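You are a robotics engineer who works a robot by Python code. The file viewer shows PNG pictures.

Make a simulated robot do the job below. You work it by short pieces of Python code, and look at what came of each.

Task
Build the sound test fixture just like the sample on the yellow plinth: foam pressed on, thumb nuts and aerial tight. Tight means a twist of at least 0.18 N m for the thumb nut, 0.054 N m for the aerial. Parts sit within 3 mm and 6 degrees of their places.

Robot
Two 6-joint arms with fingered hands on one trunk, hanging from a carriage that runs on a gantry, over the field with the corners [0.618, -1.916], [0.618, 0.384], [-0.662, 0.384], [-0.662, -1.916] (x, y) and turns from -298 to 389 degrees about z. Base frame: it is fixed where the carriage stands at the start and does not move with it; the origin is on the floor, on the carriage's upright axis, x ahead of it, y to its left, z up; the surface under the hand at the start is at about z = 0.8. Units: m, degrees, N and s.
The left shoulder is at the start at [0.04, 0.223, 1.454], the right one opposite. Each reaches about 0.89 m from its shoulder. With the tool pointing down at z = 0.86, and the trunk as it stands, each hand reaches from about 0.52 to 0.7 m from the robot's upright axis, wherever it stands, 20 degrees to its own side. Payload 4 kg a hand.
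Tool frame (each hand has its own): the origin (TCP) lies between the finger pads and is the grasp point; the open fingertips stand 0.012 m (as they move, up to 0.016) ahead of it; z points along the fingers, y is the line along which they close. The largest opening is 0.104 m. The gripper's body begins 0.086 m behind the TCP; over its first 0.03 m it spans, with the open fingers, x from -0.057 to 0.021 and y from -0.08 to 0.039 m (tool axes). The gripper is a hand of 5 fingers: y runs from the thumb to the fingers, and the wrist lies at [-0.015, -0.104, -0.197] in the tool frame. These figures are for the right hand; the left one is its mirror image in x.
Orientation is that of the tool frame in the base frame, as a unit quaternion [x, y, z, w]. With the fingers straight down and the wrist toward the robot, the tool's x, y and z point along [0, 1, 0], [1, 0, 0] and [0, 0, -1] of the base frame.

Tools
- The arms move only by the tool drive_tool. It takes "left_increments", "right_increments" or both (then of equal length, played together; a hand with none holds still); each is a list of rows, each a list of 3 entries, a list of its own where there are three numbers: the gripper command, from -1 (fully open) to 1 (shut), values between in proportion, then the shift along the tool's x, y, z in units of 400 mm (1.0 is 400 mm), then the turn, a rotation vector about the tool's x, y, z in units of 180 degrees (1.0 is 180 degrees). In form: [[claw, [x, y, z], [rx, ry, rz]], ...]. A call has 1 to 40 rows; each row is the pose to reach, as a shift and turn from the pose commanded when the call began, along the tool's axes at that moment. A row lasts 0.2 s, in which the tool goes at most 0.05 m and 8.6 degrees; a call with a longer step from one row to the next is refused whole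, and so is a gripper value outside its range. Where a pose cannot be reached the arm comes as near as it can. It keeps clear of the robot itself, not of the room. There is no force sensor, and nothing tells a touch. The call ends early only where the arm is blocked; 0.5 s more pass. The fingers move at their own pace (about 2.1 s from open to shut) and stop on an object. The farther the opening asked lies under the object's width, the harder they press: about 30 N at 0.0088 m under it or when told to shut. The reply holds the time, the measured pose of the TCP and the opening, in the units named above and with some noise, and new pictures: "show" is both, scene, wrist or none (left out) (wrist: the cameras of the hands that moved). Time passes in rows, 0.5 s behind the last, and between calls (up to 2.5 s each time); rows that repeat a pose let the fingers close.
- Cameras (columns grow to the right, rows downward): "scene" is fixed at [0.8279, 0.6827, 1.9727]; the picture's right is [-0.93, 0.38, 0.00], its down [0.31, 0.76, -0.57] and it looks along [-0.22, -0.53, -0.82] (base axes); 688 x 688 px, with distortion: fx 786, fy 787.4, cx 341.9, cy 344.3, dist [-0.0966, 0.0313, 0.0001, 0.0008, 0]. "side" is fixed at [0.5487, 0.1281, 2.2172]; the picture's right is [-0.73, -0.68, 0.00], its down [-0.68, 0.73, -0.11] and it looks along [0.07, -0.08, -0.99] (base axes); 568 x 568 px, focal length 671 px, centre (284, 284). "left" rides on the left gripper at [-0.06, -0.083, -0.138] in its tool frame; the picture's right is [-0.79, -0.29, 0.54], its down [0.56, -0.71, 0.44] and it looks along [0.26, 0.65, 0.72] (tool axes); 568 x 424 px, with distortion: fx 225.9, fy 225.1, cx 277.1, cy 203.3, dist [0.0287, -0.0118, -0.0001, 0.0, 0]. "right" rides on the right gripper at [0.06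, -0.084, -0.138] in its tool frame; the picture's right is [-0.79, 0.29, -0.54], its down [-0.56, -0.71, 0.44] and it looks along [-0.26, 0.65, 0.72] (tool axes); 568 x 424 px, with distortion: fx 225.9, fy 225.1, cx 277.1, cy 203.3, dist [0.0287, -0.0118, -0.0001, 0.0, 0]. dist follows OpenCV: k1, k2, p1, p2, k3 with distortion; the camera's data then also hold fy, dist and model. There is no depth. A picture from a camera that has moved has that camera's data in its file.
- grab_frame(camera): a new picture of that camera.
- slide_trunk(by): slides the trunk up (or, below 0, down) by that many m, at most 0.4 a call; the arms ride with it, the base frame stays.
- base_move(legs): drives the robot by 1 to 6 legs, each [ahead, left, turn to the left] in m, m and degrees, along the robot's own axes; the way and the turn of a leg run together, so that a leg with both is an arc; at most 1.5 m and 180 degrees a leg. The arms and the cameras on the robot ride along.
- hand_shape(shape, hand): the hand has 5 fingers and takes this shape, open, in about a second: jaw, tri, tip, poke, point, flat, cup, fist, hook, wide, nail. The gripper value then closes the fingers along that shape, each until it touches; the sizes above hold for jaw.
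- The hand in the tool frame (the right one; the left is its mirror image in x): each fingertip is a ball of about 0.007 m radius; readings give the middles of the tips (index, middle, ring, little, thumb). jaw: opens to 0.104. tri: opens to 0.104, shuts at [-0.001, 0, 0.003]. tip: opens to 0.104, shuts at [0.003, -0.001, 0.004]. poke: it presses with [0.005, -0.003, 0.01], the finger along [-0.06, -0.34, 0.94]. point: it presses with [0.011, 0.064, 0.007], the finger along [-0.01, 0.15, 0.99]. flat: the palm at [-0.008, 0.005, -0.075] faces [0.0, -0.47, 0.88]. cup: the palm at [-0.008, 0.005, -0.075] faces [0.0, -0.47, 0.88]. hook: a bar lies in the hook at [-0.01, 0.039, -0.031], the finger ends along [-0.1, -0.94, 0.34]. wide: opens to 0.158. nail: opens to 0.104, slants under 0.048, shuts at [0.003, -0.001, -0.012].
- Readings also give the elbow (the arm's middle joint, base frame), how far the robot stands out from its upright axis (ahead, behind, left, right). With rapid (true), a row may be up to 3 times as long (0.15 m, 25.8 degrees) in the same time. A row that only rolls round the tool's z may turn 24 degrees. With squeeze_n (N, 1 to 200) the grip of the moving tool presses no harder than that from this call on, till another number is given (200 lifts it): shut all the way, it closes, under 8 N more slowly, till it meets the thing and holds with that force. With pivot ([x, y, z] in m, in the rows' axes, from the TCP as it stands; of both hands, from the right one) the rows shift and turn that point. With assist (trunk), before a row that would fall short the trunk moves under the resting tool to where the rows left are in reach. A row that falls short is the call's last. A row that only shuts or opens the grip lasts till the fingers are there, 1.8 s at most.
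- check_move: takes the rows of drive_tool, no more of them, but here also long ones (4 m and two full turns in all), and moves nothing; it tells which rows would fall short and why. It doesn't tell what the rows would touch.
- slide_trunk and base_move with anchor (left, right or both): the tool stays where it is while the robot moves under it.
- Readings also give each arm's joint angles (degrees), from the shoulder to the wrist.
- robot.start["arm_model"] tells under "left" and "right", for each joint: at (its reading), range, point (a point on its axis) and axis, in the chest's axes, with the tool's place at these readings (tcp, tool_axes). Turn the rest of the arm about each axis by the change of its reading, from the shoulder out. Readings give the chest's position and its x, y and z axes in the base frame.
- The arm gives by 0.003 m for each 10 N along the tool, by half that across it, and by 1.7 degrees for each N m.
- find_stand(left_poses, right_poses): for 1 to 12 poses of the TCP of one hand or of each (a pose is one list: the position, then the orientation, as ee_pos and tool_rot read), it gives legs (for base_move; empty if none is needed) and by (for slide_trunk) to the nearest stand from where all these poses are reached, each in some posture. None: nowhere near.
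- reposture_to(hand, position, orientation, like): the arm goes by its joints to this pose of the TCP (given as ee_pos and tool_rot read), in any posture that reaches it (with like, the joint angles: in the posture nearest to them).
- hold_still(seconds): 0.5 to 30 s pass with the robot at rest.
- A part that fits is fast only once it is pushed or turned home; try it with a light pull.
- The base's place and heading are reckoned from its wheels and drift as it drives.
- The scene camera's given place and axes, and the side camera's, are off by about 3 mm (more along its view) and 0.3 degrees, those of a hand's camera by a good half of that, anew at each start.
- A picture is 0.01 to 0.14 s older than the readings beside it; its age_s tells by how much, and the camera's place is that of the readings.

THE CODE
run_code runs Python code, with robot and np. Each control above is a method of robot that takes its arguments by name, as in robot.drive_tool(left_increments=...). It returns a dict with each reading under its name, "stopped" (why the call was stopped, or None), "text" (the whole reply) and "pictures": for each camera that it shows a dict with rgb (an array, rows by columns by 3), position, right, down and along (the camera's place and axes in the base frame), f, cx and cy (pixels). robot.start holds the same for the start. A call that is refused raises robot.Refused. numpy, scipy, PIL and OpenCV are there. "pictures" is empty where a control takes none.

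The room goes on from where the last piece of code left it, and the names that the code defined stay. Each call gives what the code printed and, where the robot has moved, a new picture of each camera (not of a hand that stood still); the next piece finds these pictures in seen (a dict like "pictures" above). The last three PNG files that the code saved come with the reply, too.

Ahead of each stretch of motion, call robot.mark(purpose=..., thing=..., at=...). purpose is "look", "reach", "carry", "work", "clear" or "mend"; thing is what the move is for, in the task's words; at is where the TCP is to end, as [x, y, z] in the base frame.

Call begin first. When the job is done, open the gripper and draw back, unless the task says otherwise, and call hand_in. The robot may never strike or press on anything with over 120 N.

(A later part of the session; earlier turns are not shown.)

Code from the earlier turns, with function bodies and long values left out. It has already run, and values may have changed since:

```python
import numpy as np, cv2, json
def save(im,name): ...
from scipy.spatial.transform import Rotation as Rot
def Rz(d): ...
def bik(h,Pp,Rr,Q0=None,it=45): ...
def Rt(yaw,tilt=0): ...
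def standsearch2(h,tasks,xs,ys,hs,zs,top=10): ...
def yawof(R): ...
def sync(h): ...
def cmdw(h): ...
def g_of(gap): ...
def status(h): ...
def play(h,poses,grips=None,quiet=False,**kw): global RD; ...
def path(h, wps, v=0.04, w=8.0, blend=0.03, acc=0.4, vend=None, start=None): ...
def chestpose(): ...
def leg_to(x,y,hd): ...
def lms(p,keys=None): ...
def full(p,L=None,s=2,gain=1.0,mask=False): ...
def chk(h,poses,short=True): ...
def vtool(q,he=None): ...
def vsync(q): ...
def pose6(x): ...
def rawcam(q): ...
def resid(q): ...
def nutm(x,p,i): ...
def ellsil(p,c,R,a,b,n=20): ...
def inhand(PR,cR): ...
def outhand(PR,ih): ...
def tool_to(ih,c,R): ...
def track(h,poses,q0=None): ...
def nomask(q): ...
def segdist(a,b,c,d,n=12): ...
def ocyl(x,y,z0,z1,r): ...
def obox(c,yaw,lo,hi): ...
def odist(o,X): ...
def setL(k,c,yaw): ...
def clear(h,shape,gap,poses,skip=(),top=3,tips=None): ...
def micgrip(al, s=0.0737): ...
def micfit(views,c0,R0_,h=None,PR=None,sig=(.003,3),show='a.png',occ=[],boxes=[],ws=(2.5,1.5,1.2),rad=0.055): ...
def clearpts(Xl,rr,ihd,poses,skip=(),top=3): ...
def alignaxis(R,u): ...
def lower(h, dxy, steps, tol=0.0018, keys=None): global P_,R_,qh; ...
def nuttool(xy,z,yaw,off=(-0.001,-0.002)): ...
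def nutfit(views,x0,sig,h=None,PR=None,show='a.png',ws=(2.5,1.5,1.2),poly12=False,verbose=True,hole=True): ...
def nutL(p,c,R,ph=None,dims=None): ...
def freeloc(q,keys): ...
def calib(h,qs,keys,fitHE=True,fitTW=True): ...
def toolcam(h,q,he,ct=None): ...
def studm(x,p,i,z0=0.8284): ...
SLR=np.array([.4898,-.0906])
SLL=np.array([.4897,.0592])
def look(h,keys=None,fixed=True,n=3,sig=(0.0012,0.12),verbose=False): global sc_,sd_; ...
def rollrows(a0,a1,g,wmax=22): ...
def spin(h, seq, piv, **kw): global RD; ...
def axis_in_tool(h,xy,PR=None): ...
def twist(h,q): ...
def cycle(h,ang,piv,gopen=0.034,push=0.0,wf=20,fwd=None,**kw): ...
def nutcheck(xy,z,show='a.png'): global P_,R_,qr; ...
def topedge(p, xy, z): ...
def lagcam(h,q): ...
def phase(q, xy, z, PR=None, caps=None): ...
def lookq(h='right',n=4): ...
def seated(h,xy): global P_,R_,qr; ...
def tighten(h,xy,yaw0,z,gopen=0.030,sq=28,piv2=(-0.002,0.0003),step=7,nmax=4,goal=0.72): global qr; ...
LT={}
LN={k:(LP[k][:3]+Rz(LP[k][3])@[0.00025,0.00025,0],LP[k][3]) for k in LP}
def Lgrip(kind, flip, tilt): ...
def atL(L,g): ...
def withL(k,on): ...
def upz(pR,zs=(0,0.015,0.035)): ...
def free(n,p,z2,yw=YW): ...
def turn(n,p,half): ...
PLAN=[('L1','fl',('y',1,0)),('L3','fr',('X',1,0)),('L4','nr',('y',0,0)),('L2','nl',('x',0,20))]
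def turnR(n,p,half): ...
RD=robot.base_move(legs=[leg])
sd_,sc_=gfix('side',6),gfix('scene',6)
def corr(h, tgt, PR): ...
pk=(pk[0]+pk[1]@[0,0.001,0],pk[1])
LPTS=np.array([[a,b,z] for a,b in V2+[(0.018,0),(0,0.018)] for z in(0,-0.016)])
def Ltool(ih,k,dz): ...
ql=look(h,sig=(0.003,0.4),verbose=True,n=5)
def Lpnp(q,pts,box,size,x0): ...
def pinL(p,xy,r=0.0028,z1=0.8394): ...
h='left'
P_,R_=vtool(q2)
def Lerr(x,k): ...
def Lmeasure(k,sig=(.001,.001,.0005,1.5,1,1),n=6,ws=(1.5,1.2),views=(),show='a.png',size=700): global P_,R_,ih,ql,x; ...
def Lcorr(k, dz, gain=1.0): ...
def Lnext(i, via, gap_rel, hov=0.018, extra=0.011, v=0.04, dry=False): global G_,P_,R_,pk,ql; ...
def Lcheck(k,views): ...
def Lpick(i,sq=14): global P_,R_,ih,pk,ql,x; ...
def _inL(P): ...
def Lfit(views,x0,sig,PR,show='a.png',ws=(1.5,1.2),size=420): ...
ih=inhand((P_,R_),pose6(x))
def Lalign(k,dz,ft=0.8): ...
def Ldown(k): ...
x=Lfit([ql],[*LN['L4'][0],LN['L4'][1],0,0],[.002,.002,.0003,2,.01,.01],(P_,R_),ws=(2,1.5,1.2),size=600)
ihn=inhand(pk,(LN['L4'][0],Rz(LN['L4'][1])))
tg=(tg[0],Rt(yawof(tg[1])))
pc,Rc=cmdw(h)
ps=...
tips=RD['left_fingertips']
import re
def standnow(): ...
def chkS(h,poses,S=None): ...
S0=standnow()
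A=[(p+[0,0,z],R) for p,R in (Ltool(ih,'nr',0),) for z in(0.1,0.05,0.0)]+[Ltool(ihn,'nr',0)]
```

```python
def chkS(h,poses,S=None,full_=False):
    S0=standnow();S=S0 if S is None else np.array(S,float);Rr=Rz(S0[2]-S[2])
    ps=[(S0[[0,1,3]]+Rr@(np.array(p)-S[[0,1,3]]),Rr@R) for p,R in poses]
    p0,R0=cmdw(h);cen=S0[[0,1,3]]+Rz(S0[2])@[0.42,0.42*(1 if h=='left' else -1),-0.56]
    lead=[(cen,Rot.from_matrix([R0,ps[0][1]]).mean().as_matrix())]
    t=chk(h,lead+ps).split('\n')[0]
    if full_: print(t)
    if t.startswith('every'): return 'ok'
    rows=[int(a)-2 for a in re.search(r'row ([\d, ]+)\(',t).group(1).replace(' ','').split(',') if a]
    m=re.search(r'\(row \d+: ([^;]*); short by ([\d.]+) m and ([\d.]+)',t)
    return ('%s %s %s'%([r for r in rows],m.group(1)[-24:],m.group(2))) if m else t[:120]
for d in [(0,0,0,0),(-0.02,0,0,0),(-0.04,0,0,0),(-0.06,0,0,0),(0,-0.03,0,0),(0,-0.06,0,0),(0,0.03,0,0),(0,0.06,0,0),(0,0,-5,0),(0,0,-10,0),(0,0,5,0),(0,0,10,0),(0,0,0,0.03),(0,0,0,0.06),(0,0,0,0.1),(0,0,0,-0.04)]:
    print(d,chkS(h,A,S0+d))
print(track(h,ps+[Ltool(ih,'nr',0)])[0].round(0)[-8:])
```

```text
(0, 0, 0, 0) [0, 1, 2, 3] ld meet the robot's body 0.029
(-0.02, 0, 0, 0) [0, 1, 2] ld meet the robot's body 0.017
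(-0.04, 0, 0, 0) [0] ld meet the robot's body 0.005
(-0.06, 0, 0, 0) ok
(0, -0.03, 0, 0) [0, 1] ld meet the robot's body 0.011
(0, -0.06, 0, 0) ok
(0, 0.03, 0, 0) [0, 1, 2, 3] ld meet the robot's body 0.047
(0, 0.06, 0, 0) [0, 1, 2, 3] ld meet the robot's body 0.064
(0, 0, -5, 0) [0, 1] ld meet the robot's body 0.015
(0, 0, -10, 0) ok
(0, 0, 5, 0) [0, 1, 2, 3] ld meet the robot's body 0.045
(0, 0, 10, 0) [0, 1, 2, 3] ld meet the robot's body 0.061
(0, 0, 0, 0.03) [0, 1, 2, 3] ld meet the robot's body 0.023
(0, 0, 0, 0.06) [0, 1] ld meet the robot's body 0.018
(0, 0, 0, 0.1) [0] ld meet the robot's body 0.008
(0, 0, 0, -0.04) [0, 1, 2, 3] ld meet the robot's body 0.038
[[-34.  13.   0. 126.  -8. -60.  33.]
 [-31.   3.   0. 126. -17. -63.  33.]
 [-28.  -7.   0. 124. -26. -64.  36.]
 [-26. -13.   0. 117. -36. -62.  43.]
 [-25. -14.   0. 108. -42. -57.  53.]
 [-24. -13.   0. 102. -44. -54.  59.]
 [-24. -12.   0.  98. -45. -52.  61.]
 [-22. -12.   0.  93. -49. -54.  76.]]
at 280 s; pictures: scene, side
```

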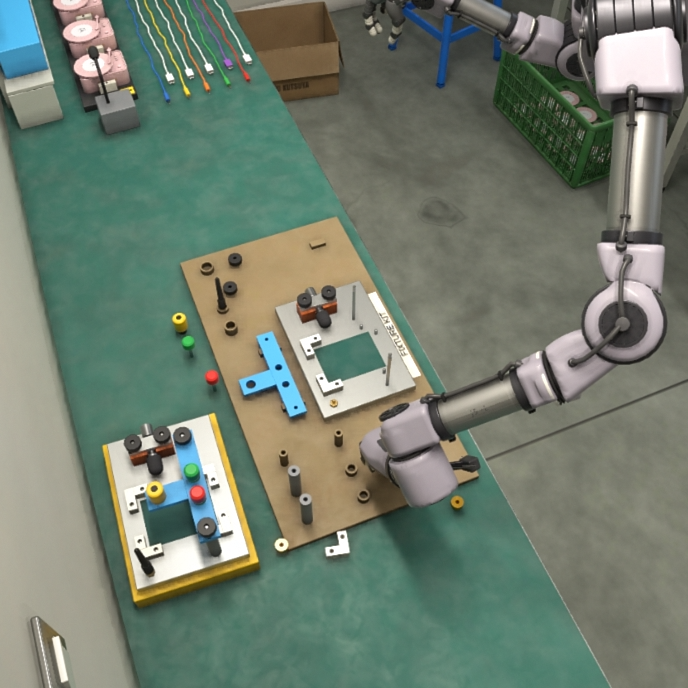

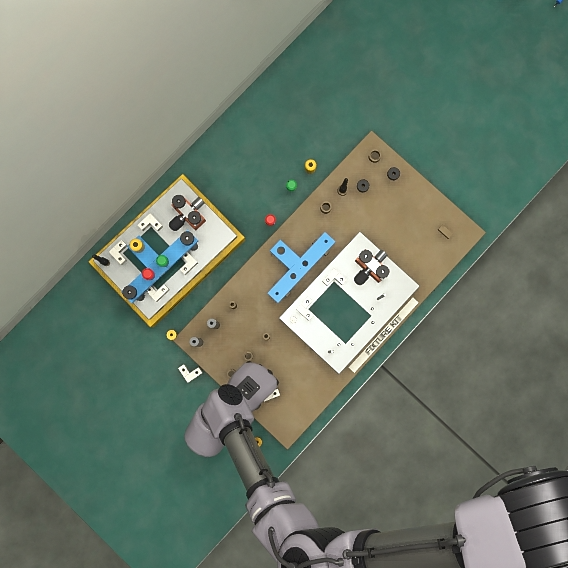

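```python
_bik0=bik
def bik(h,Pp,Rr,Q0=None,it=45):
    Q,m=_bik0(h,Pp,Rr,Q0,it);lim=np.interp(Q[:,0],[-10,20],[-10,-15])
    return Q,np.where(m>=0,np.minimum(m,Q[:,1]-lim),m)
tasks=[[A]];tn=['nr']
G2=Lgrip(*PLAN[3][2])
tasks.append([upz(atL(LN['L2'],G2),(0,0.09))]);tn.append('L2')
pn=atL(LT['nl'],G2);tasks.append([upz(pn,(0,0.1))+[(pn[0],Rz(10)@pn[1])]]);tn.append('nl')
YW=(-60,-30,0,30,60)
free('p1',(0.7006,0.1798,0.88),1.0,YW);free('p2',(0.7006,0.2296,0.88),1.0,YW)
free('sR',(*SLR[:2],0.9),1.01,YW);free('sL',(*SLL[:2],0.9),1.01,YW)
tasks.append([[((0.68,-0.026,0.83),Rt(0)),((0.68,-0.026,0.95),Rt(0)),((0.519,-0.012,0.95),Rt(0)),((0.519,-0.012,0.915),Rt(0))]]);tn.append('T')
YW=(-30,0,20,40,60,80,100)
free('b1',(0.7525,0.257,0.82),0.89,YW);free('b2',(0.4727,0.2945,0.82),0.89,YW)
print(tn)
G,M,Wc=standsearch2('left',tasks,(-0.02,0,0.02,0.04,0.06,0.08,0.1),(-0.25,-0.2,-0.175,-0.15,-0.125,-0.1,-0.075,-0.05,-0.025,0),(-55,-50,-45,-40,-35,-30,-25),(1.4551,),top=10)
print()
for i in np.argsort(-M[:,:8].min(1))[:6]:print(G[i],M[i].round(0),Wc[i])
```

```text
['nr', 'L2', 'nl', 'p1', 'p2', 'sR', 'sL', 'T', 'b1', 'b2']
[  0.      -0.025  -50.       1.4551] [ 4. 17.  8. 22. 22. 16. 15. 20.  6. 13.] [0 0 0 4 4 1 3 0 1 5]
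[  0.04    -0.125  -40.       1.4551] [ 3. 13.  9. 23. 22. 10. 11. 24.  3. 11.] [0 0 0 4 4 1 3 0 2 6]
[  0.02    -0.075  -45.       1.4551] [ 3. 16.  7. 23. 22. 13. 13. 22.  5. 11.] [0 0 0 4 4 1 3 0 1 5]
[  0.08    -0.175  -35.       1.4551] [ 2.  8.  8. 25. 16.  6. 10. 21.  6. 11.] [0 0 0 4 4 0 4 0 2 6]
[  0.       0.     -50.       1.4551] [ 1. 18.  5. 26. 22. 17. 17. 19.  8. 18.] [0 0 0 3 4 0 3 0 1 5]
[ -0.02     0.     -50.       1.4551] [ 5. 16.  8. 23. 19. 19. 16. 16.  1. 20.] [0 0 0 3 4 0 3 0 1 5]
[  0.1     -0.2    -30.       1.4551] [ 1.  6.  8. 25. 23.  5. 12. 20.  6. 15.] [0 0 0 4 4 0 4 0 2 6]
[  0.06    -0.15   -35.       1.4551] [ 0. 12.  6. 26. 22.  9. 11. 22.  4. 17.] [0 0 0 3 4 1 3 0 2 6]
[  0.      -0.05   -45.       1.4551] [ 3. 15.  7. 24. 20. 16. 16. 19.  0. 18.] [0 0 0 3 4 0 3 0 2 5]
[  0.06    -0.175  -35.       1.4551] [ 6.  7. 10. 23. 21.  8. 10. 22. -0. 15.] [0 0 0 4 4 0 3 0 3 6]

[ -0.02    -0.05   -50.       1.4551] [ 11.  13.  13.  19.  18.  17.  15.  18. -15.  10.] [0 0 0 4 4 1 3 0 1 5]
[ -0.02    -0.075  -45.       1.4551] [ 10.  11.  12.  21.  16.  17.  16.  17. -26.  16.] [0 0 0 3 4 1 3 0 2 5]
[  0.      -0.125  -40.       1.4551] [ 10.   9.  13.  21.  16.  15.  15.  19. -25.  17.] [0 0 0 3 4 0 3 0 2 6]
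[ -0.02    -0.1    -45.       1.4551] [ 13.   8.  15.  21.  15.  17.  15.  18. -32.  12.] [0 0 0 3 4 0 3 0 2 5]
[ -0.02    -0.1    -40.       1.4551] [  9.   8.  12.  20.  17.  18.  18.  16. -34.  22.] [0 0 0 2 3 0 3 0 2 5]
[ -0.02    -0.025  -50.       1.4551] [ 8. 14. 11. 23. 19. 19. 17. 17. -0. 15.] [0 0 0 3 4 1 3 0 2 5]
at 280 s; pictures: none, as the robot has not moved
```

```python
S1=(0.04,-0.125,-40,1.4551)
for n_,opts in zip(tn,tasks):
    print(n_,[chkS(h,o,S1) for o in opts])
```

```text
nr ['ok']
L2 ['ok']
nl ['ok']
p1 ['ok', '[1] t pose from this posture 0.036', '[1] t pose from this posture 0.03', '[1] t pose from this posture 0.008', 'ok']
p2 ['ok', '[1] d (1 is at the shoulder) 0.04', '[1] t pose from this posture 0.044', '[1] t pose from this posture 0.029', 'ok']
sR ['ok', 'ok', 'ok', "[1] ld meet the robot's body 0.066", "[1] ld meet the robot's body 0.068"]
sL ['[1] t pose from this posture 0.073', '[1] d (1 is at the shoulder) 0.048', 'ok', 'ok', 'ok']
T ['ok']
b1 ['[0, 1] the arm is stretched 0.054', 'ok', 'ok', 'ok', '[0] the arm is stretched 0.006', '[0, 1] the arm is stretched 0.029', '[0, 1] d (1 is at the shoulder) 0.3']
b2 ['[1] d (1 is at the shoulder) 0.038', '[0, 1] d (1 is at the shoulder) 0.037', '[1] d (1 is at the shoulder) 0.024', '[1] d (1 is at the shoulder) 0.008', 'ok', 'ok', '[0, 1] d (1 is at the shoulder) 0.357']
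at 280 s; pictures: scene, side
```

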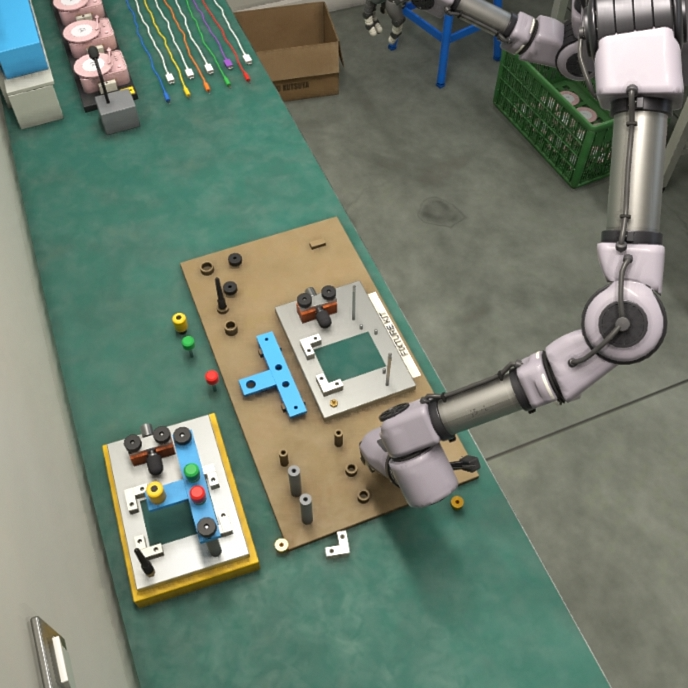

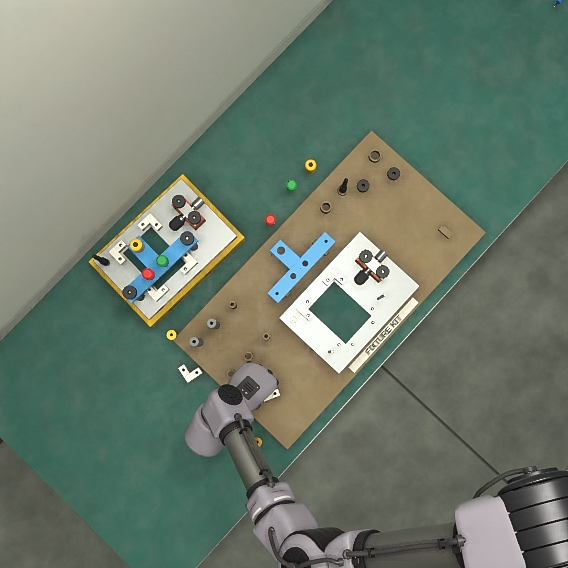

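```python
robot.mark(purpose='carry',thing='white corner piece',at=[float(a) for a in Ltool(ihn,'nr',0)[0]])
pc,Rc=cmdw(h)
play(h,path(h,[(pc+[0,0,0.04],Rc),(pc+[0.005,0,0.08],Rt(-70))],v=0.035,blend=0.02))
RD=robot.base_move(legs=[leg_to(*S1[:3])]);print(RD['robot x, y, heading'],RD['stopped'])
sync('left');sync('right');status(h)
ql=look(h,sig=(0.003,0.4),verbose=True,n=4);P_,R_=vtool(ql);vsync(ql)
c,Rm=outhand((P_,R_),ihn);yl=np.degrees(np.arctan2(Rm[1,0],Rm[0,0]))
x=Lfit([ql],[*c,yl-3,0,0],[.003,.003,.001,6,3,3],(P_,R_),ws=(5,3,2,1.5,1.2),size=600);ih=inhand((P_,R_),pose6(x));print(RD['left_fingertips'])
tg=Ltool(ih,'nr',0.0165);print(tg[0],yawof(tg[1]),tg[1][:,2])
ps=path(h,[(np.array([0.56,0.03,0.91]),Rt(-40)),(np.array([0.49,-0.035,0.905]),Rt(5)),(tg[0]+[0,0,0.025],tg[1]),tg],v=0.035,w=8,blend=0.025)
tips=RD['left_fingertips']
print(len(ps),clear(h,'tip',0.01,ps,skip=('board','pin','table'),tips=tips),clearpts(LPTS,0,ih,ps,skip=('table',),top=5),track(h,ps+[Ltool(ih,'nr',0)])[1].min(),chk(h,ps+[Ltool(ih,'nr',0)])[:260])
```

```text
left t=281.7 pos [0.5466 0.2069 0.9054] yaw -70.04 z-axis [-0.0036 -0.0027 -1.    ] | meas-cmd mm [ 1.92 -2.66  0.56] deg [-0.15  0.21 -0.04] gap 0.0093 stopped None
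[0.0369, -0.1254, -40.5] None
left t=282.9 pos [0.5634 0.1233 0.9044] yaw -76.63 z-axis [-0.0035 -0.0044 -1.    ] | meas-cmd mm [0. 0. 0.] deg [0. 0. 0.] gap 0.0093 stopped None
loc dpos mm [-0.03 -0.15  0.31] deg [-0.001 -0.1   -0.154] n 449 med 0.23
vision tool [0.5635 0.1236 0.9058] yaw -76.88 z [-0.0043 -0.0021 -1.    ] | vis-cmd mm [0.14 0.3  1.43] deg [ 0.13  0.04 -0.24]
fit [  0.5358   0.1325   0.9065 -96.1793   3.0547   0.2725  -0.       0.    ] sd [0.0002 0.0002 0.0004 0.1929 0.322  0.4032 0.0001 0.    ] ['132/144 0.13']
[[-0.0059, 0.009, 0.0042], [0.0107, -0.0024, -0.058], [0.0274, -0.0039, -0.0666], [0.0424, -0.0078, -0.0714], [0.001, -0.012, 0.003]]
[ 0.4637 -0.0444  0.8587] 19.387479378042855 [ 0.0074 -0.0573 -0.9983]
15 [('plate', 19.5, 'idx0'), ('studLL', 31.7, 'th1'), ('studLR', 35.1, 'palm0')] [('pin-1-164', 9.6), ('pin-1-144', 9.7), ('studLR', 15.2), ('plate', 16.5), ('board', 32.6)] 6.026511496686952 every row is in reach
left fingertips at the last pose, as now bent (base frame): [[0.475, -0.048, 0.838], [0.457, -0.033, 0.899], [0.45, -0.017, 0.906], [0.442, -0.003, 0.91], [0.452, -0.048, 0.839]]
at 283 s; pictures: scene, right, left, side, a.png
```

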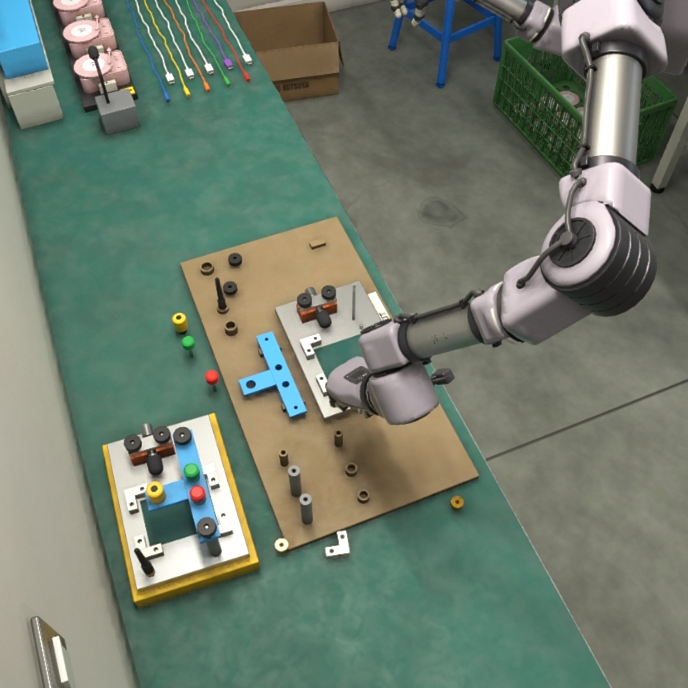

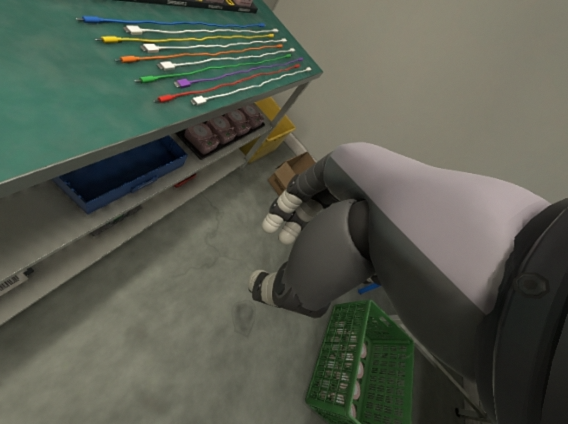

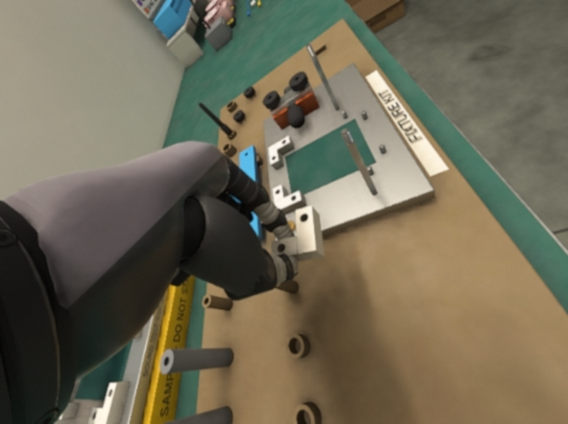

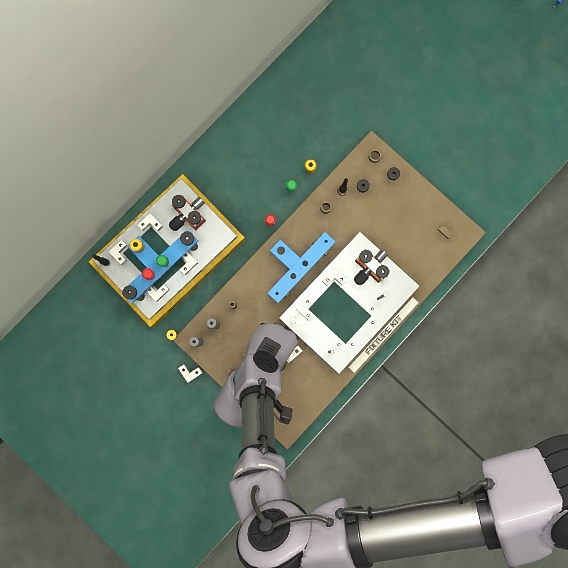

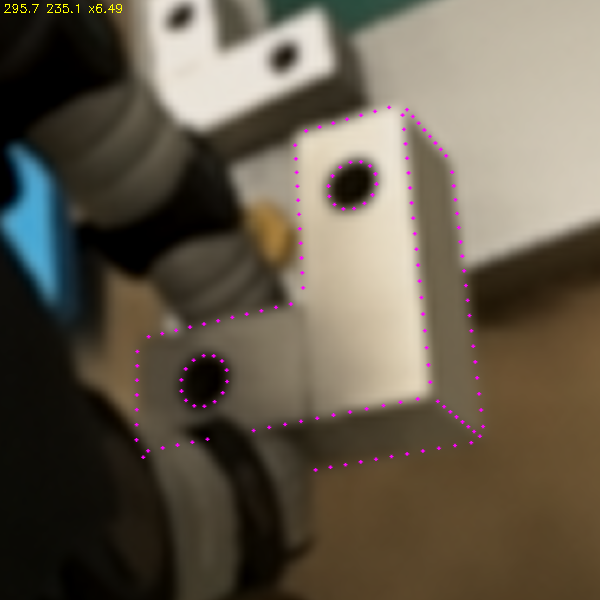

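```python
play(h,ps)
Lmeasure('nr',sig=(.002,.002,.001,4,3,3),ws=(4,3,2,1.5,1.2))
Lalign('nr',0.0135)
ok=Ldown('nr');print(ok)
```

```text
left t=286.4 pos [ 0.4639 -0.0431  0.8587] yaw 19.51 z-axis [ 0.0069 -0.0562 -0.9984] | meas-cmd mm [ 0.21  1.29 -0.02] deg [0.06 0.04 0.12] gap 0.0095 stopped None
fit [ 0.4587 -0.0732  0.8603  1.8181  0.2329  0.2958  0.      0.    ] sd [0.0001 0.0002 0.0003 0.1663 0.2975 0.329  0.     0.    ] ['131/141 0.09']
slip [ 0.61 -0.49 -0.41] [1.65 0.25 0.4 ] holes-pins mm [[0.39, 0.56, 15.77], [-0.2, -0.05, 15.95]] tips [ -5.9   9.    4.2  -0.5 -11.4   3.5]
corr [ 0.2  0.1 -2.4] [-0.2 -0.2 -1.7]
fit [ 0.4579 -0.0731  0.8578  0.2479  0.1349 -0.0483 -0.     -0.    ] sd [0.0001 0.0001 0.0003 0.1639 0.282  0.3446 0.     0.    ] ['127/141 0.11']
slip [ 0.   -0.02  0.  ] [0.02 0.1  0.05] holes-pins mm [[-0.09, -0.04, 13.45], [-0.14, -0.09, 13.48]] tips [ -5.9   9.    4.2  -0.5 -11.4   3.5]
fit [ 0.4584 -0.0733  0.851   0.3893  0.1878  0.1055  0.     -0.    ] sd [0.0002 0.0002 0.0003 0.1648 0.2926 0.3736 0.     0.    ] ['125/141 0.09']
slip [-0.01 -0.04  0.11] [0.14 0.07 0.17] holes-pins mm [[0.31, -0.17, 6.59], [0.21, -0.27, 6.7]] tips [ -5.9   9.    4.2  -0.5 -11.4   3.5]
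fit [ 0.4583 -0.0733  0.8445  0.4639  0.7467  0.2817  0.0001 -0.    ] sd [0.0001 0.0001 0.0003 0.1583 0.2747 0.3249 0.     0.    ] ['131/141 0.10']
slip [ 0.04  0.02 -0.28] [0.03 0.61 0.19] holes-pins mm [[0.17, -0.04, 0.06], [0.05, -0.17, 0.42]] tips [ -5.9   9.    4.2  -0.5 -11.4   3.5]
True
at 289 s; pictures: scene, left, side, a.png
```

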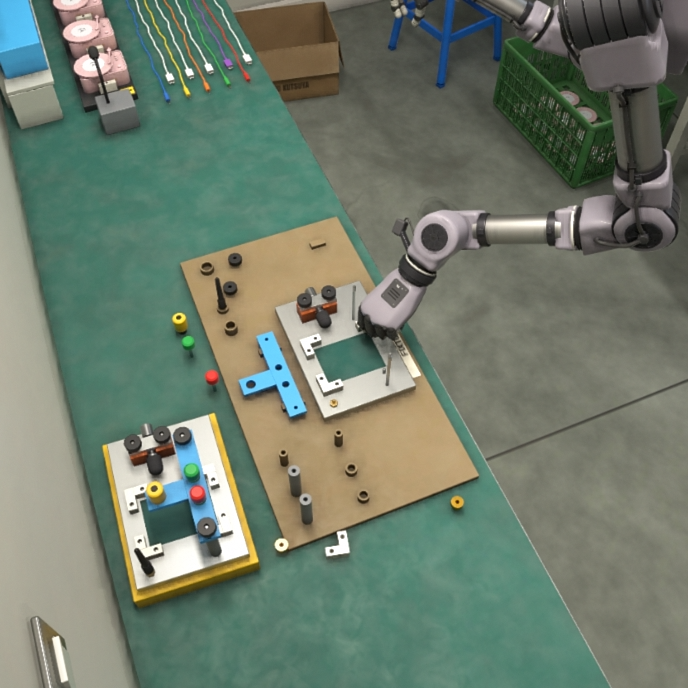

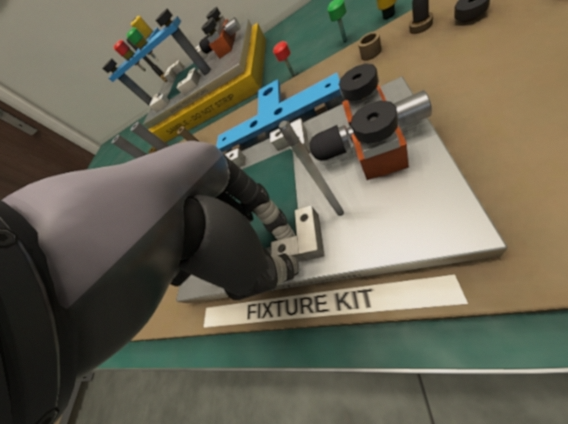

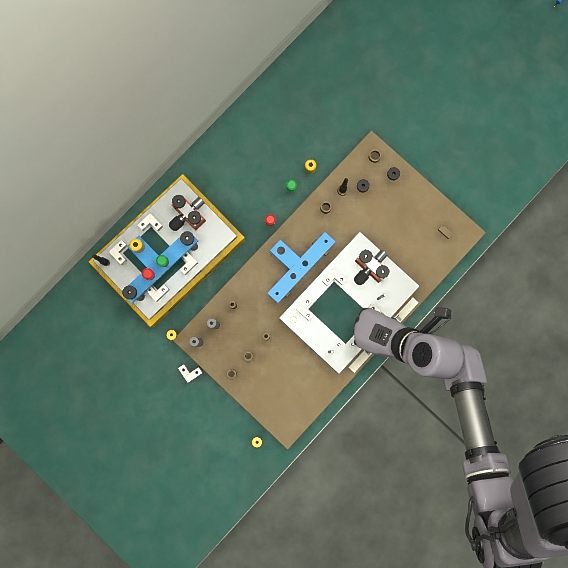

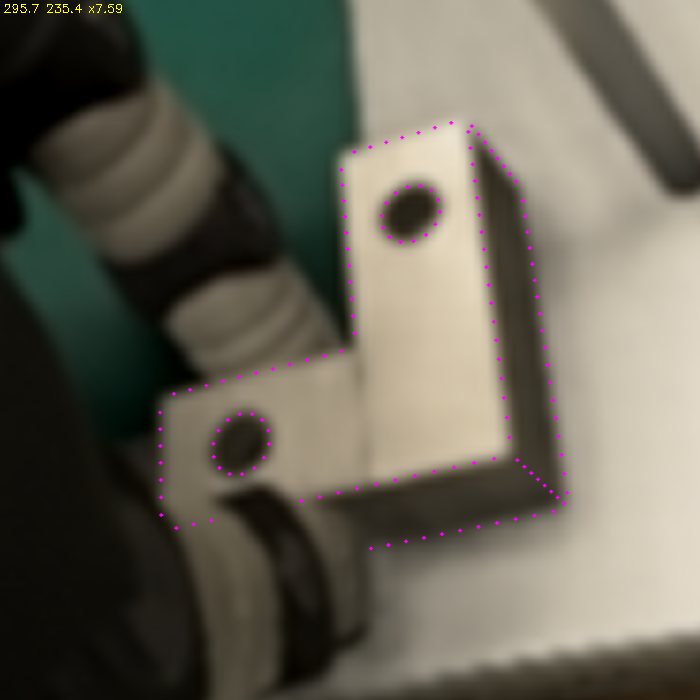

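```python
withL('nr',True)
for t_ in (17,20,23):
    G2=Lgrip('x',0,t_);pn=atL(LT['nl'],G2);pp=atL(LN['L2'],G2)
    print(t_,clear(h,'tip',0.025,upz(pp,(0,.01,.02,.04,.06)),skip=('L2',),top=3),[clear(h,'tip',0.022,upz((pn[0],pn[1]@Rz(-d)),(0,.01,.02,.035,.05)),skip=('pin','L','plate'),top=1) for d in(0,5,10)])
PLAN[3]=('L2','nl',('x',0,19))
Lnext(3,[0.05,0.09,(np.array([0.53,-0.03,0.915]),Rt(15)),(np.array([0.59,0.15,0.93]),Rt(8,-8))],0.022,dry=True)
print(pk[1][:,2],Rt(8,-8)[:,2])
```

```text
17 [('table', 2.5, 'th0'), ('board', 3.7, 'idx0'), ('post2', 8.8, 'idx2')] [[('studLL', 7.9, 'lit2')], [('studLL', 11.0, 'lit2')], [('studLL', 14.5, 'lit2')]]
20 [('table', 2.4, 'th0'), ('board', 3.4, 'idx0'), ('post2', 6.8, 'idx2')] [[('studLL', 9.8, 'lit2')], [('studLL', 12.8, 'lit2')], [('studLL', 16.3, 'lit2')]]
23 [('table', 2.3, 'th0'), ('board', 3.2, 'idx0'), ('post2', 5.0, 'idx2')] [[('studLL', 12.0, 'lit2')], [('studLL', 14.7, 'lit2')], [('board', 17.3, 'th0')]]
15 [('post2', 7.0, 'idx2'), ('board', 13.2, 'idx0'), ('table', 20.5, 'th0')] 7.978003474885561
[ 0.0722  0.3175 -0.9455] [ 0.0194 -0.1378 -0.9903]
at 289 s; pictures: none, as the robot has not moved
```

```python
a,b,g=PLAN[3];G_=Lgrip(*g);pk=atL(LN[a],G_);pk=(pk[0]+pk[1]@[0,0.001,0],pk[1])
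pc,Rc=cmdw(h)
ps=path(h,[(pc+[0,0,0.045],Rc),(np.array([0.54,-0.02,0.915]),Rt(15)),(np.array([0.595,0.16,0.92]),Rt(8,8)),(pk[0]+[-0.025,0.004,0.05],pk[1]),(pk[0]+[-0.003,0.001,0.019],pk[1])],v=0.04,w=8,blend=0.022)
print(len(ps),clear(h,'tip',0.025,ps[2:],skip=('L2','pin'),top=4),track(h,ps+[pk])[1].min(),chk(h,ps+[pk])[:50])
robot.mark(purpose='clear',thing='white corner piece',at=[float(z) for z in pc+[0,0,0.045]])
play(h,[(pc,Rc)],[g_of(0.022)],quiet=True);print('released',RD['left_finger_gap'])
robot.mark(purpose='reach',thing='white corner piece',at=[float(z) for z in pk[0]])
play(h,ps,[g_of(0.022)]*3+[g_of(0.0255)]*(len(ps)-3))
ql=look(h,sig=(0.003,0.4),verbose=True,n=4);P_,R_=vtool(ql);print(P_-cmdw(h)[0],RD['left_fingertips'])
x=Lfit([ql],[*LN['L2'][0],LN['L2'][1],0,0],[.002,.002,.0003,2,.01,.01],(P_,R_),ws=(2,1.5,1.2),size=600);print((x[:3]-LN['L2'][0])*1000,x[3]-LN['L2'][1])
save(full(ql,lms(ql),s=2),'b.png')
```

```text
14 [('post2', 9.7, 'idx2'), ('board', 14.6, 'idx0'), ('table', 21.5, 'th0'), ('studLL', 33.2, 'th1')] 8.263003986797694 every row is in reach
left fingertips at the last 
released 0.0218
left t=294.2 pos [0.6582 0.2818 0.8314] yaw 0.51 z-axis [ 0.0702  0.3148 -0.9466] | meas-cmd mm [-0.48  0.35 -2.57] deg [-0.16  0.12  0.02] gap 0.0242 stopped None
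loc dpos mm [ 0.51 -0.67  0.73] deg [-0.351  0.095 -0.285] n 230 med 0.19
[-0.0003 -0.0011  0.0002] [[-0.007, 0.0194, 0.0039], [0.0098, -0.0041, -0.0479], [0.0258, -0.0064, -0.0558], [0.0422, -0.0098, -0.0622], [0.0007, -0.0209, 0.0028]]
fit [   0.6604    0.3057    0.8163 -103.093     0.0006   -0.0001    0.0002    0.0001] sd [0.0002 0.0002 0.0003 0.2451 0.01   0.01   0.     0.0001] ['109/140 0.12']
[ 0.4162  0.3472 -0.1966] -0.2745125583157204
at 294 s; pictures: scene, left, side, a.png, b.png
```

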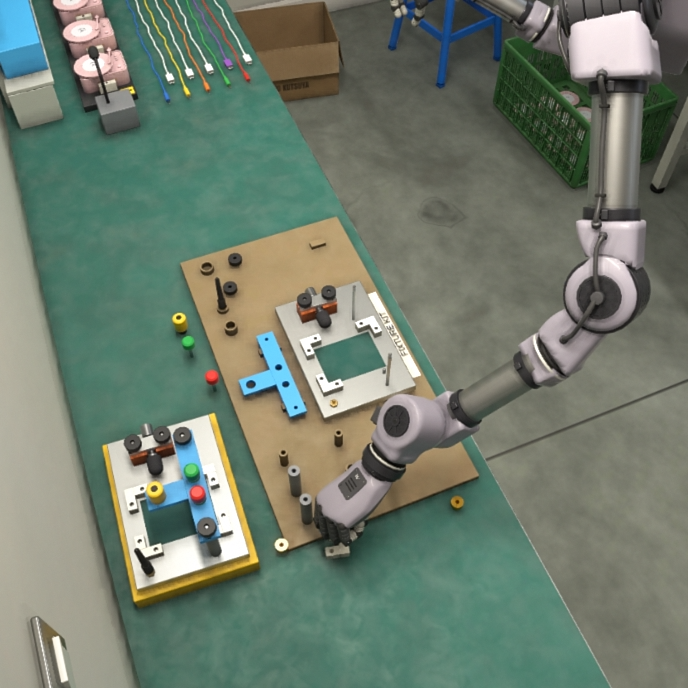

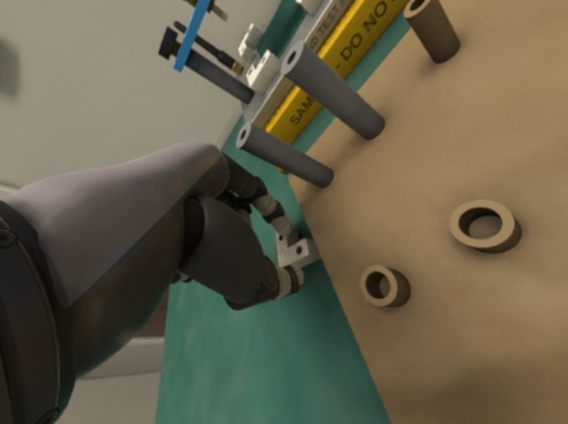

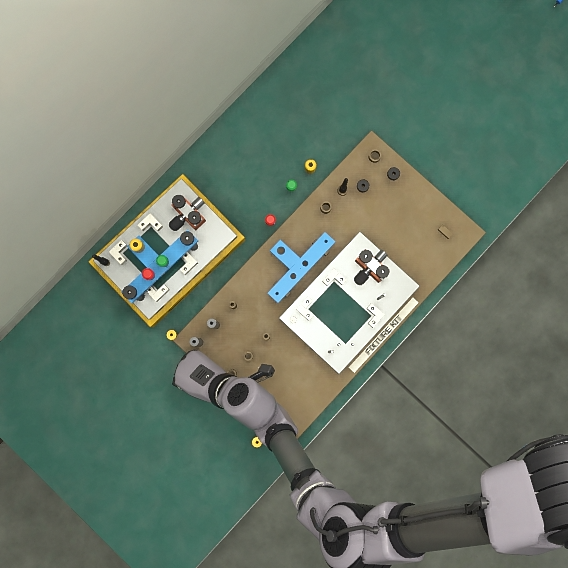

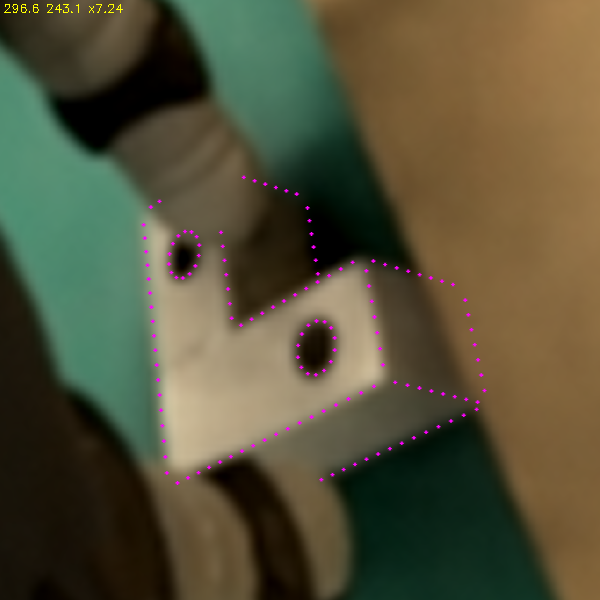

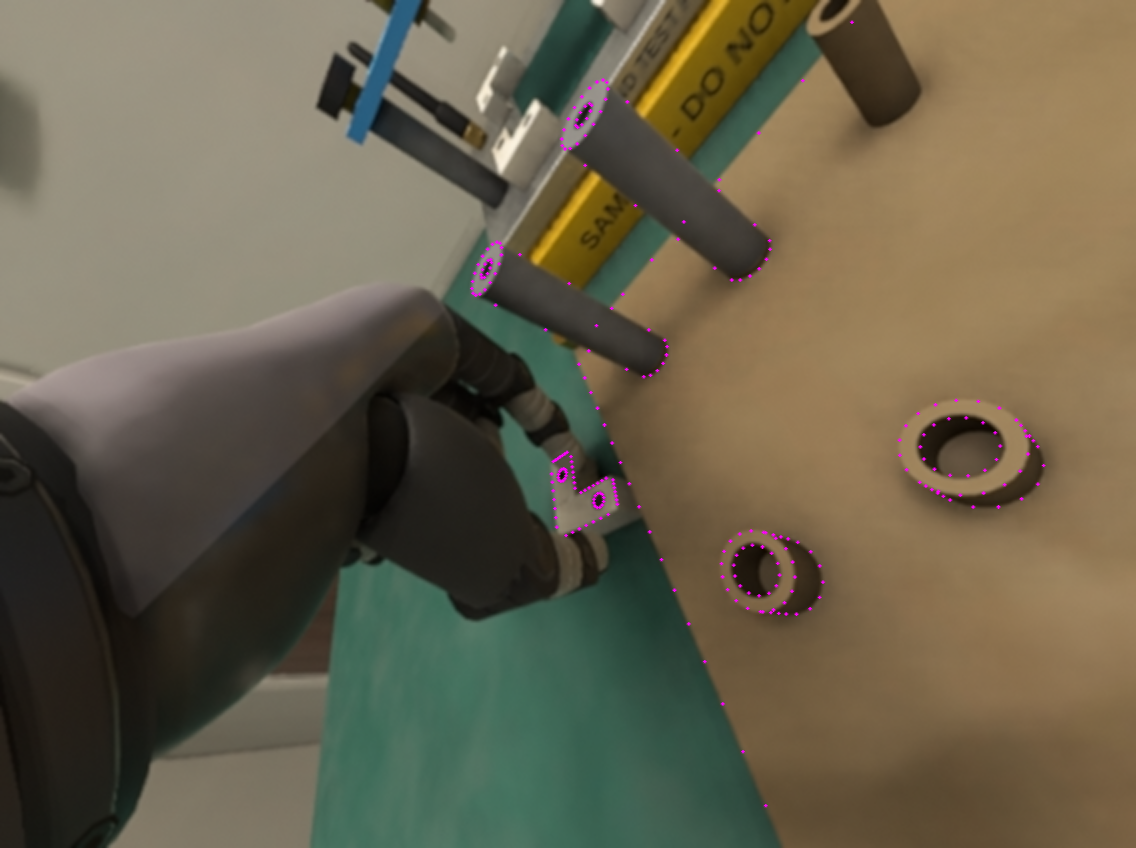

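```python
Lpick(3)
ihn=inhand(pk,(LN['L2'][0],Rz(LN['L2'][1])))
pc,Rc=cmdw(h)
ps=path(h,[(pc+[-0.004,0.002,0.03],Rc),(pc+[-0.03,0,0.075],Rc)],v=0.03,blend=0.015)
tips=RD['left_fingertips']
print(clear(h,'tip',0.01,ps,skip=('pin',),tips=tips),clearpts(LPTS,0,ih,ps,skip=('table',),top=3))
tg=Ltool(ihn,'nl',0.018);tg=(tg[0],tg[1]@Rz(-4));print(tg[0],yawof(tg[1]))
ps=path(h,[(pc+[-0.004,0.002,0.03],Rc),(pc+[-0.04,-0.02,0.085],Rc),(np.array([0.52,0.12,0.96]),tg[1]),(tg[0]+[0,-0.01,0.11],tg[1]),(tg[0]+[0,-0.01,0.03],tg[1]),tg],v=0.04,w=8,blend=0.022)
print(len(ps),clear(h,'tip',0.01,ps[1:],skip=('board','pin','table'),tips=tips),clearpts(LPTS,0,ih,ps[1:],skip=('table',),top=5),track(h,ps+[Ltool(ih,'nl',0)])[1].min(),chk(h,ps+[Ltool(ih,'nl',0),Ltool(ihn,'nl',0)])[:260])
```

```text
left t=296.8 pos [0.6612 0.2807 0.814 ] yaw 0.46 z-axis [ 0.0823  0.3217 -0.9433] | meas-cmd mm [-1.1  -1.22 -0.53] deg [-0.22 -0.27  0.18] gap 0.0058 stopped None
loc dpos mm [-0.03 -0.38  0.7 ] deg [ 0.266 -0.236 -0.147] n 147 med 0.40
[-0.      0.0003 -0.0002] [[-0.006, 0.01, 0.0034], [0.0106, -0.0041, -0.0534], [0.0266, -0.0068, -0.0618], [0.0422, -0.0095, -0.0674], [0.002, -0.0125, 0.0026]]
fit [   0.6633    0.3063    0.8167 -108.8629   -0.6227    1.5131   -0.        0.    ] sd [0.0006 0.0006 0.0004 0.3888 0.555  0.6378 0.0001 0.0001] ['55/106 0.14']
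moved [2.9453 0.6178 0.3521] -5.769956155938715
[('post2', 8.8, 'idx2'), ('board', 8.8, 'idx0'), ('table', 11.7, 'idx0')] [('board', 5.7), ('post2', 44.9), ('h_b2', 50.2)]
[0.4652 0.0184 0.8606] 16.937987075085548
15 [('studLL', 10.1, 'lit2'), ('post2', 16.0, 'idx2'), ('plate', 20.6, 'idx0')] [('pin-1164', 9.4), ('pin-1144', 10.0), ('studLL', 15.5), ('plate', 17.4), ('board', 30.1)] 5.959100086164204 every row is in reach
left fingertips at the last pose, as now bent (base frame): [[0.476, 0.015, 0.837], [0.458, 0.008, 0.896], [0.452, 0.02, 0.908], [0.445, 0.032, 0.918], [0.452, 0.017, 0.839]]
at 297 s; pictures: scene, left, side, a.png
```

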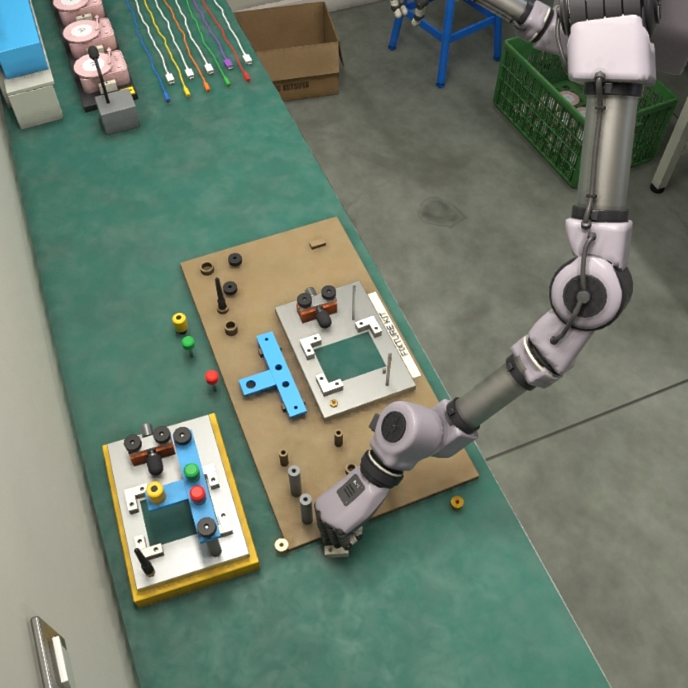

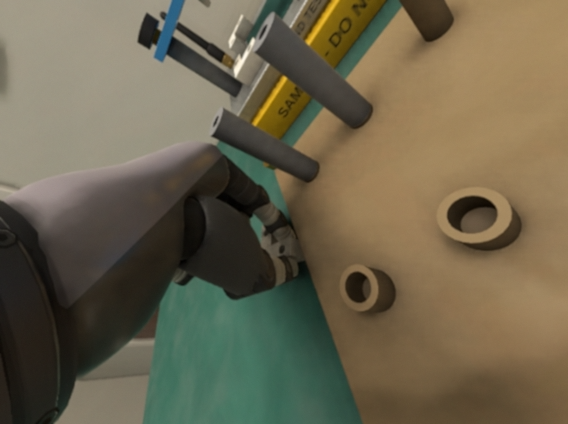

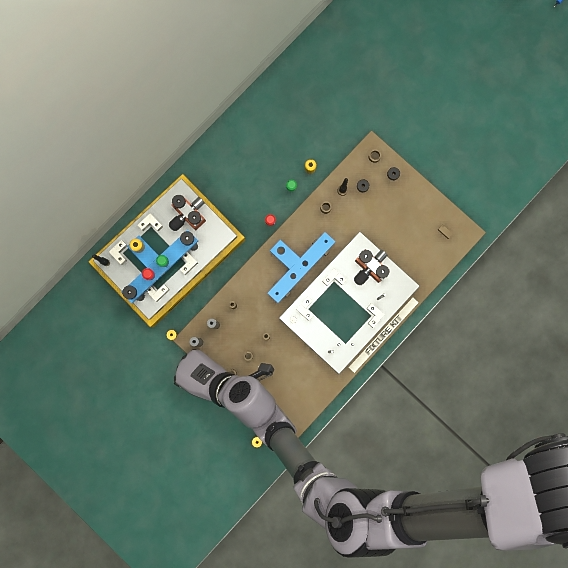

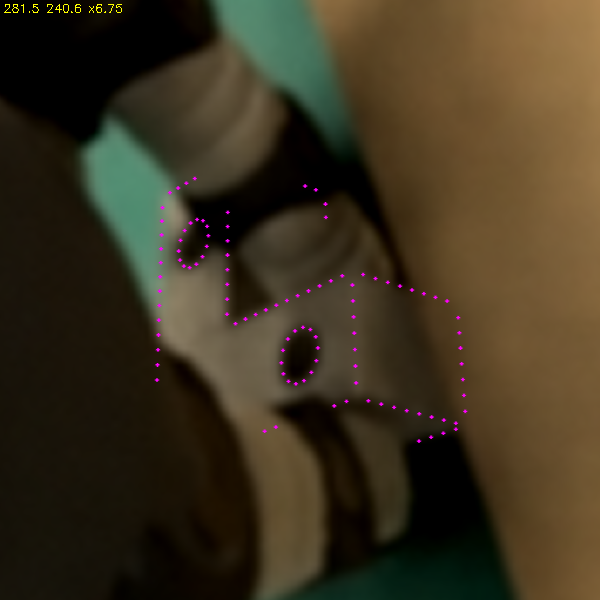

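```python
robot.mark(purpose='carry',thing='white corner piece',at=[float(a) for a in Ltool(ihn,'nl',0)[0]])
play(h,ps)
Lmeasure('nl',sig=(.002,.002,.001,4,3,3),ws=(4,3,2,1.5,1.2))
print(clear(h,'tip',0.022,upz(Ltool(ih,'nl',0)),skip=('board','pin')))
```

```text
left t=300.3 pos [0.4658 0.0162 0.8601] yaw 17.03 z-axis [ 0.0014  0.3278 -0.9448] | meas-cmd mm [ 0.55 -2.19 -0.55] deg [ 0.13 -0.06  0.1 ] gap 0.0082 stopped None
fit [  0.4592   0.0409   0.8607 -88.2506  -0.6076  -1.266    0.0001   0.0002] sd [0.0003 0.0005 0.0005 0.2043 0.5028 0.5096 0.0001 0.0001] ['90/110 0.14']
slip [-1.14 -0.11 -1.08] [ 4.09 -1.24 -2.37] holes-pins mm [[1.99, -1.12, 16.83], [1.4, -0.56, 16.17]] tips [ -6.   10.    3.4  -0.1 -12.6   2.6]
[('plate', 2.1, 'th0'), ('studLL', 12.7, 'lit2'), ('table', 30.0, 'th0')]
at 300 s; pictures: scene, left, side, a.png
```

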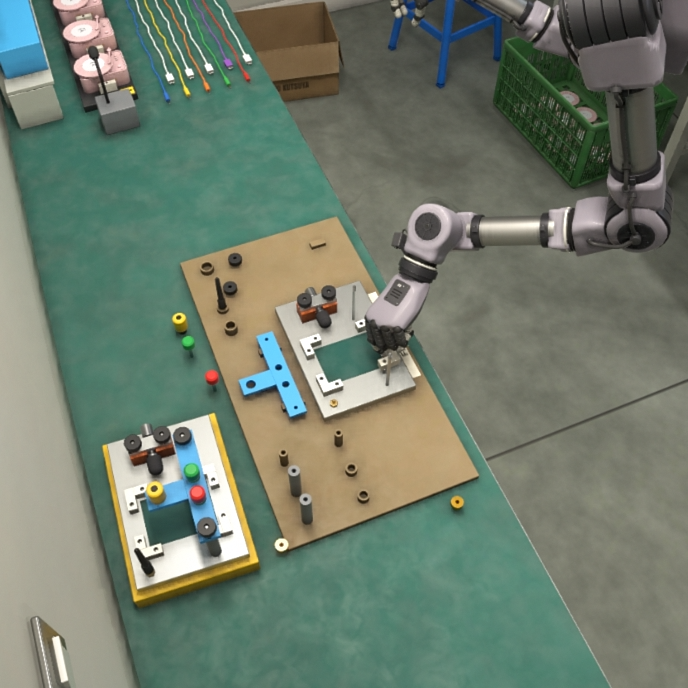

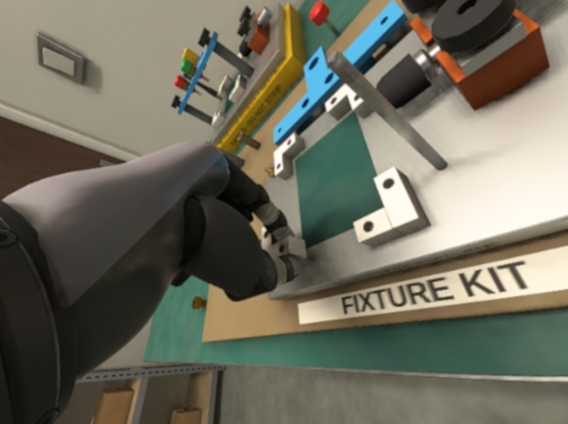

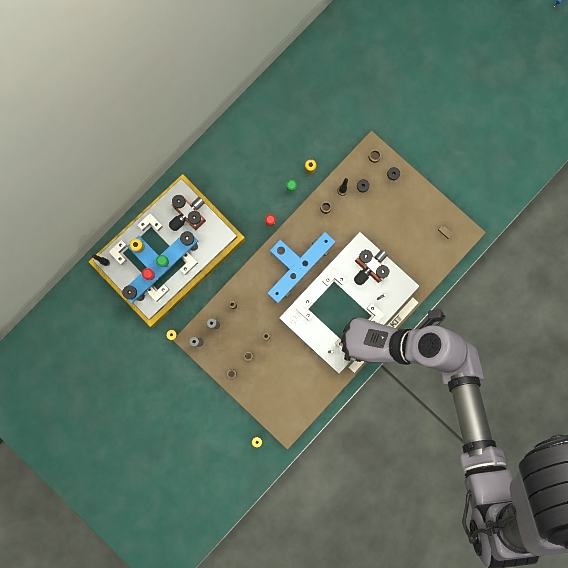

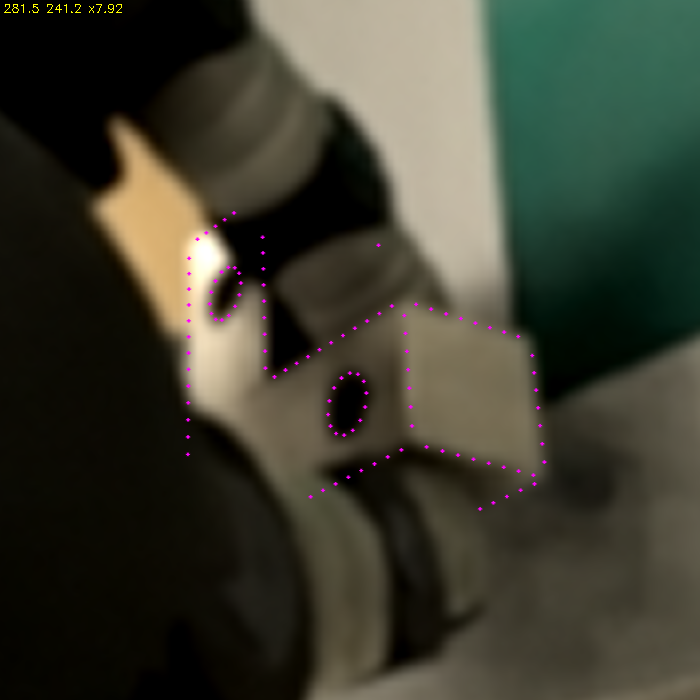

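```python
x2=Lfit([ql,sc_],x,(.002,.002,.001,4,3,3),(P_,R_),size=560);print(Lerr(x2,'nl').round(2),Lerr(x,'nl').round(2))
save(full(ql,lms(ql),s=2),'b.png')
```

```text
fit [  0.458    0.0392   0.8618 -87.9556  -0.5925  -2.4345   0.0002   0.0003] sd [0.0001 0.0001 0.0002 0.1588 0.3692 0.358  0.0001 0.0001] ['91/110 0.18', '103/115 0.16']
[[ 1.   -3.13 18.49]
 [ 0.31 -2.49 17.44]] [[ 1.99 -1.12 16.83]
 [ 1.4  -0.56 16.17]]
at 300 s; pictures: a.png, b.png
```

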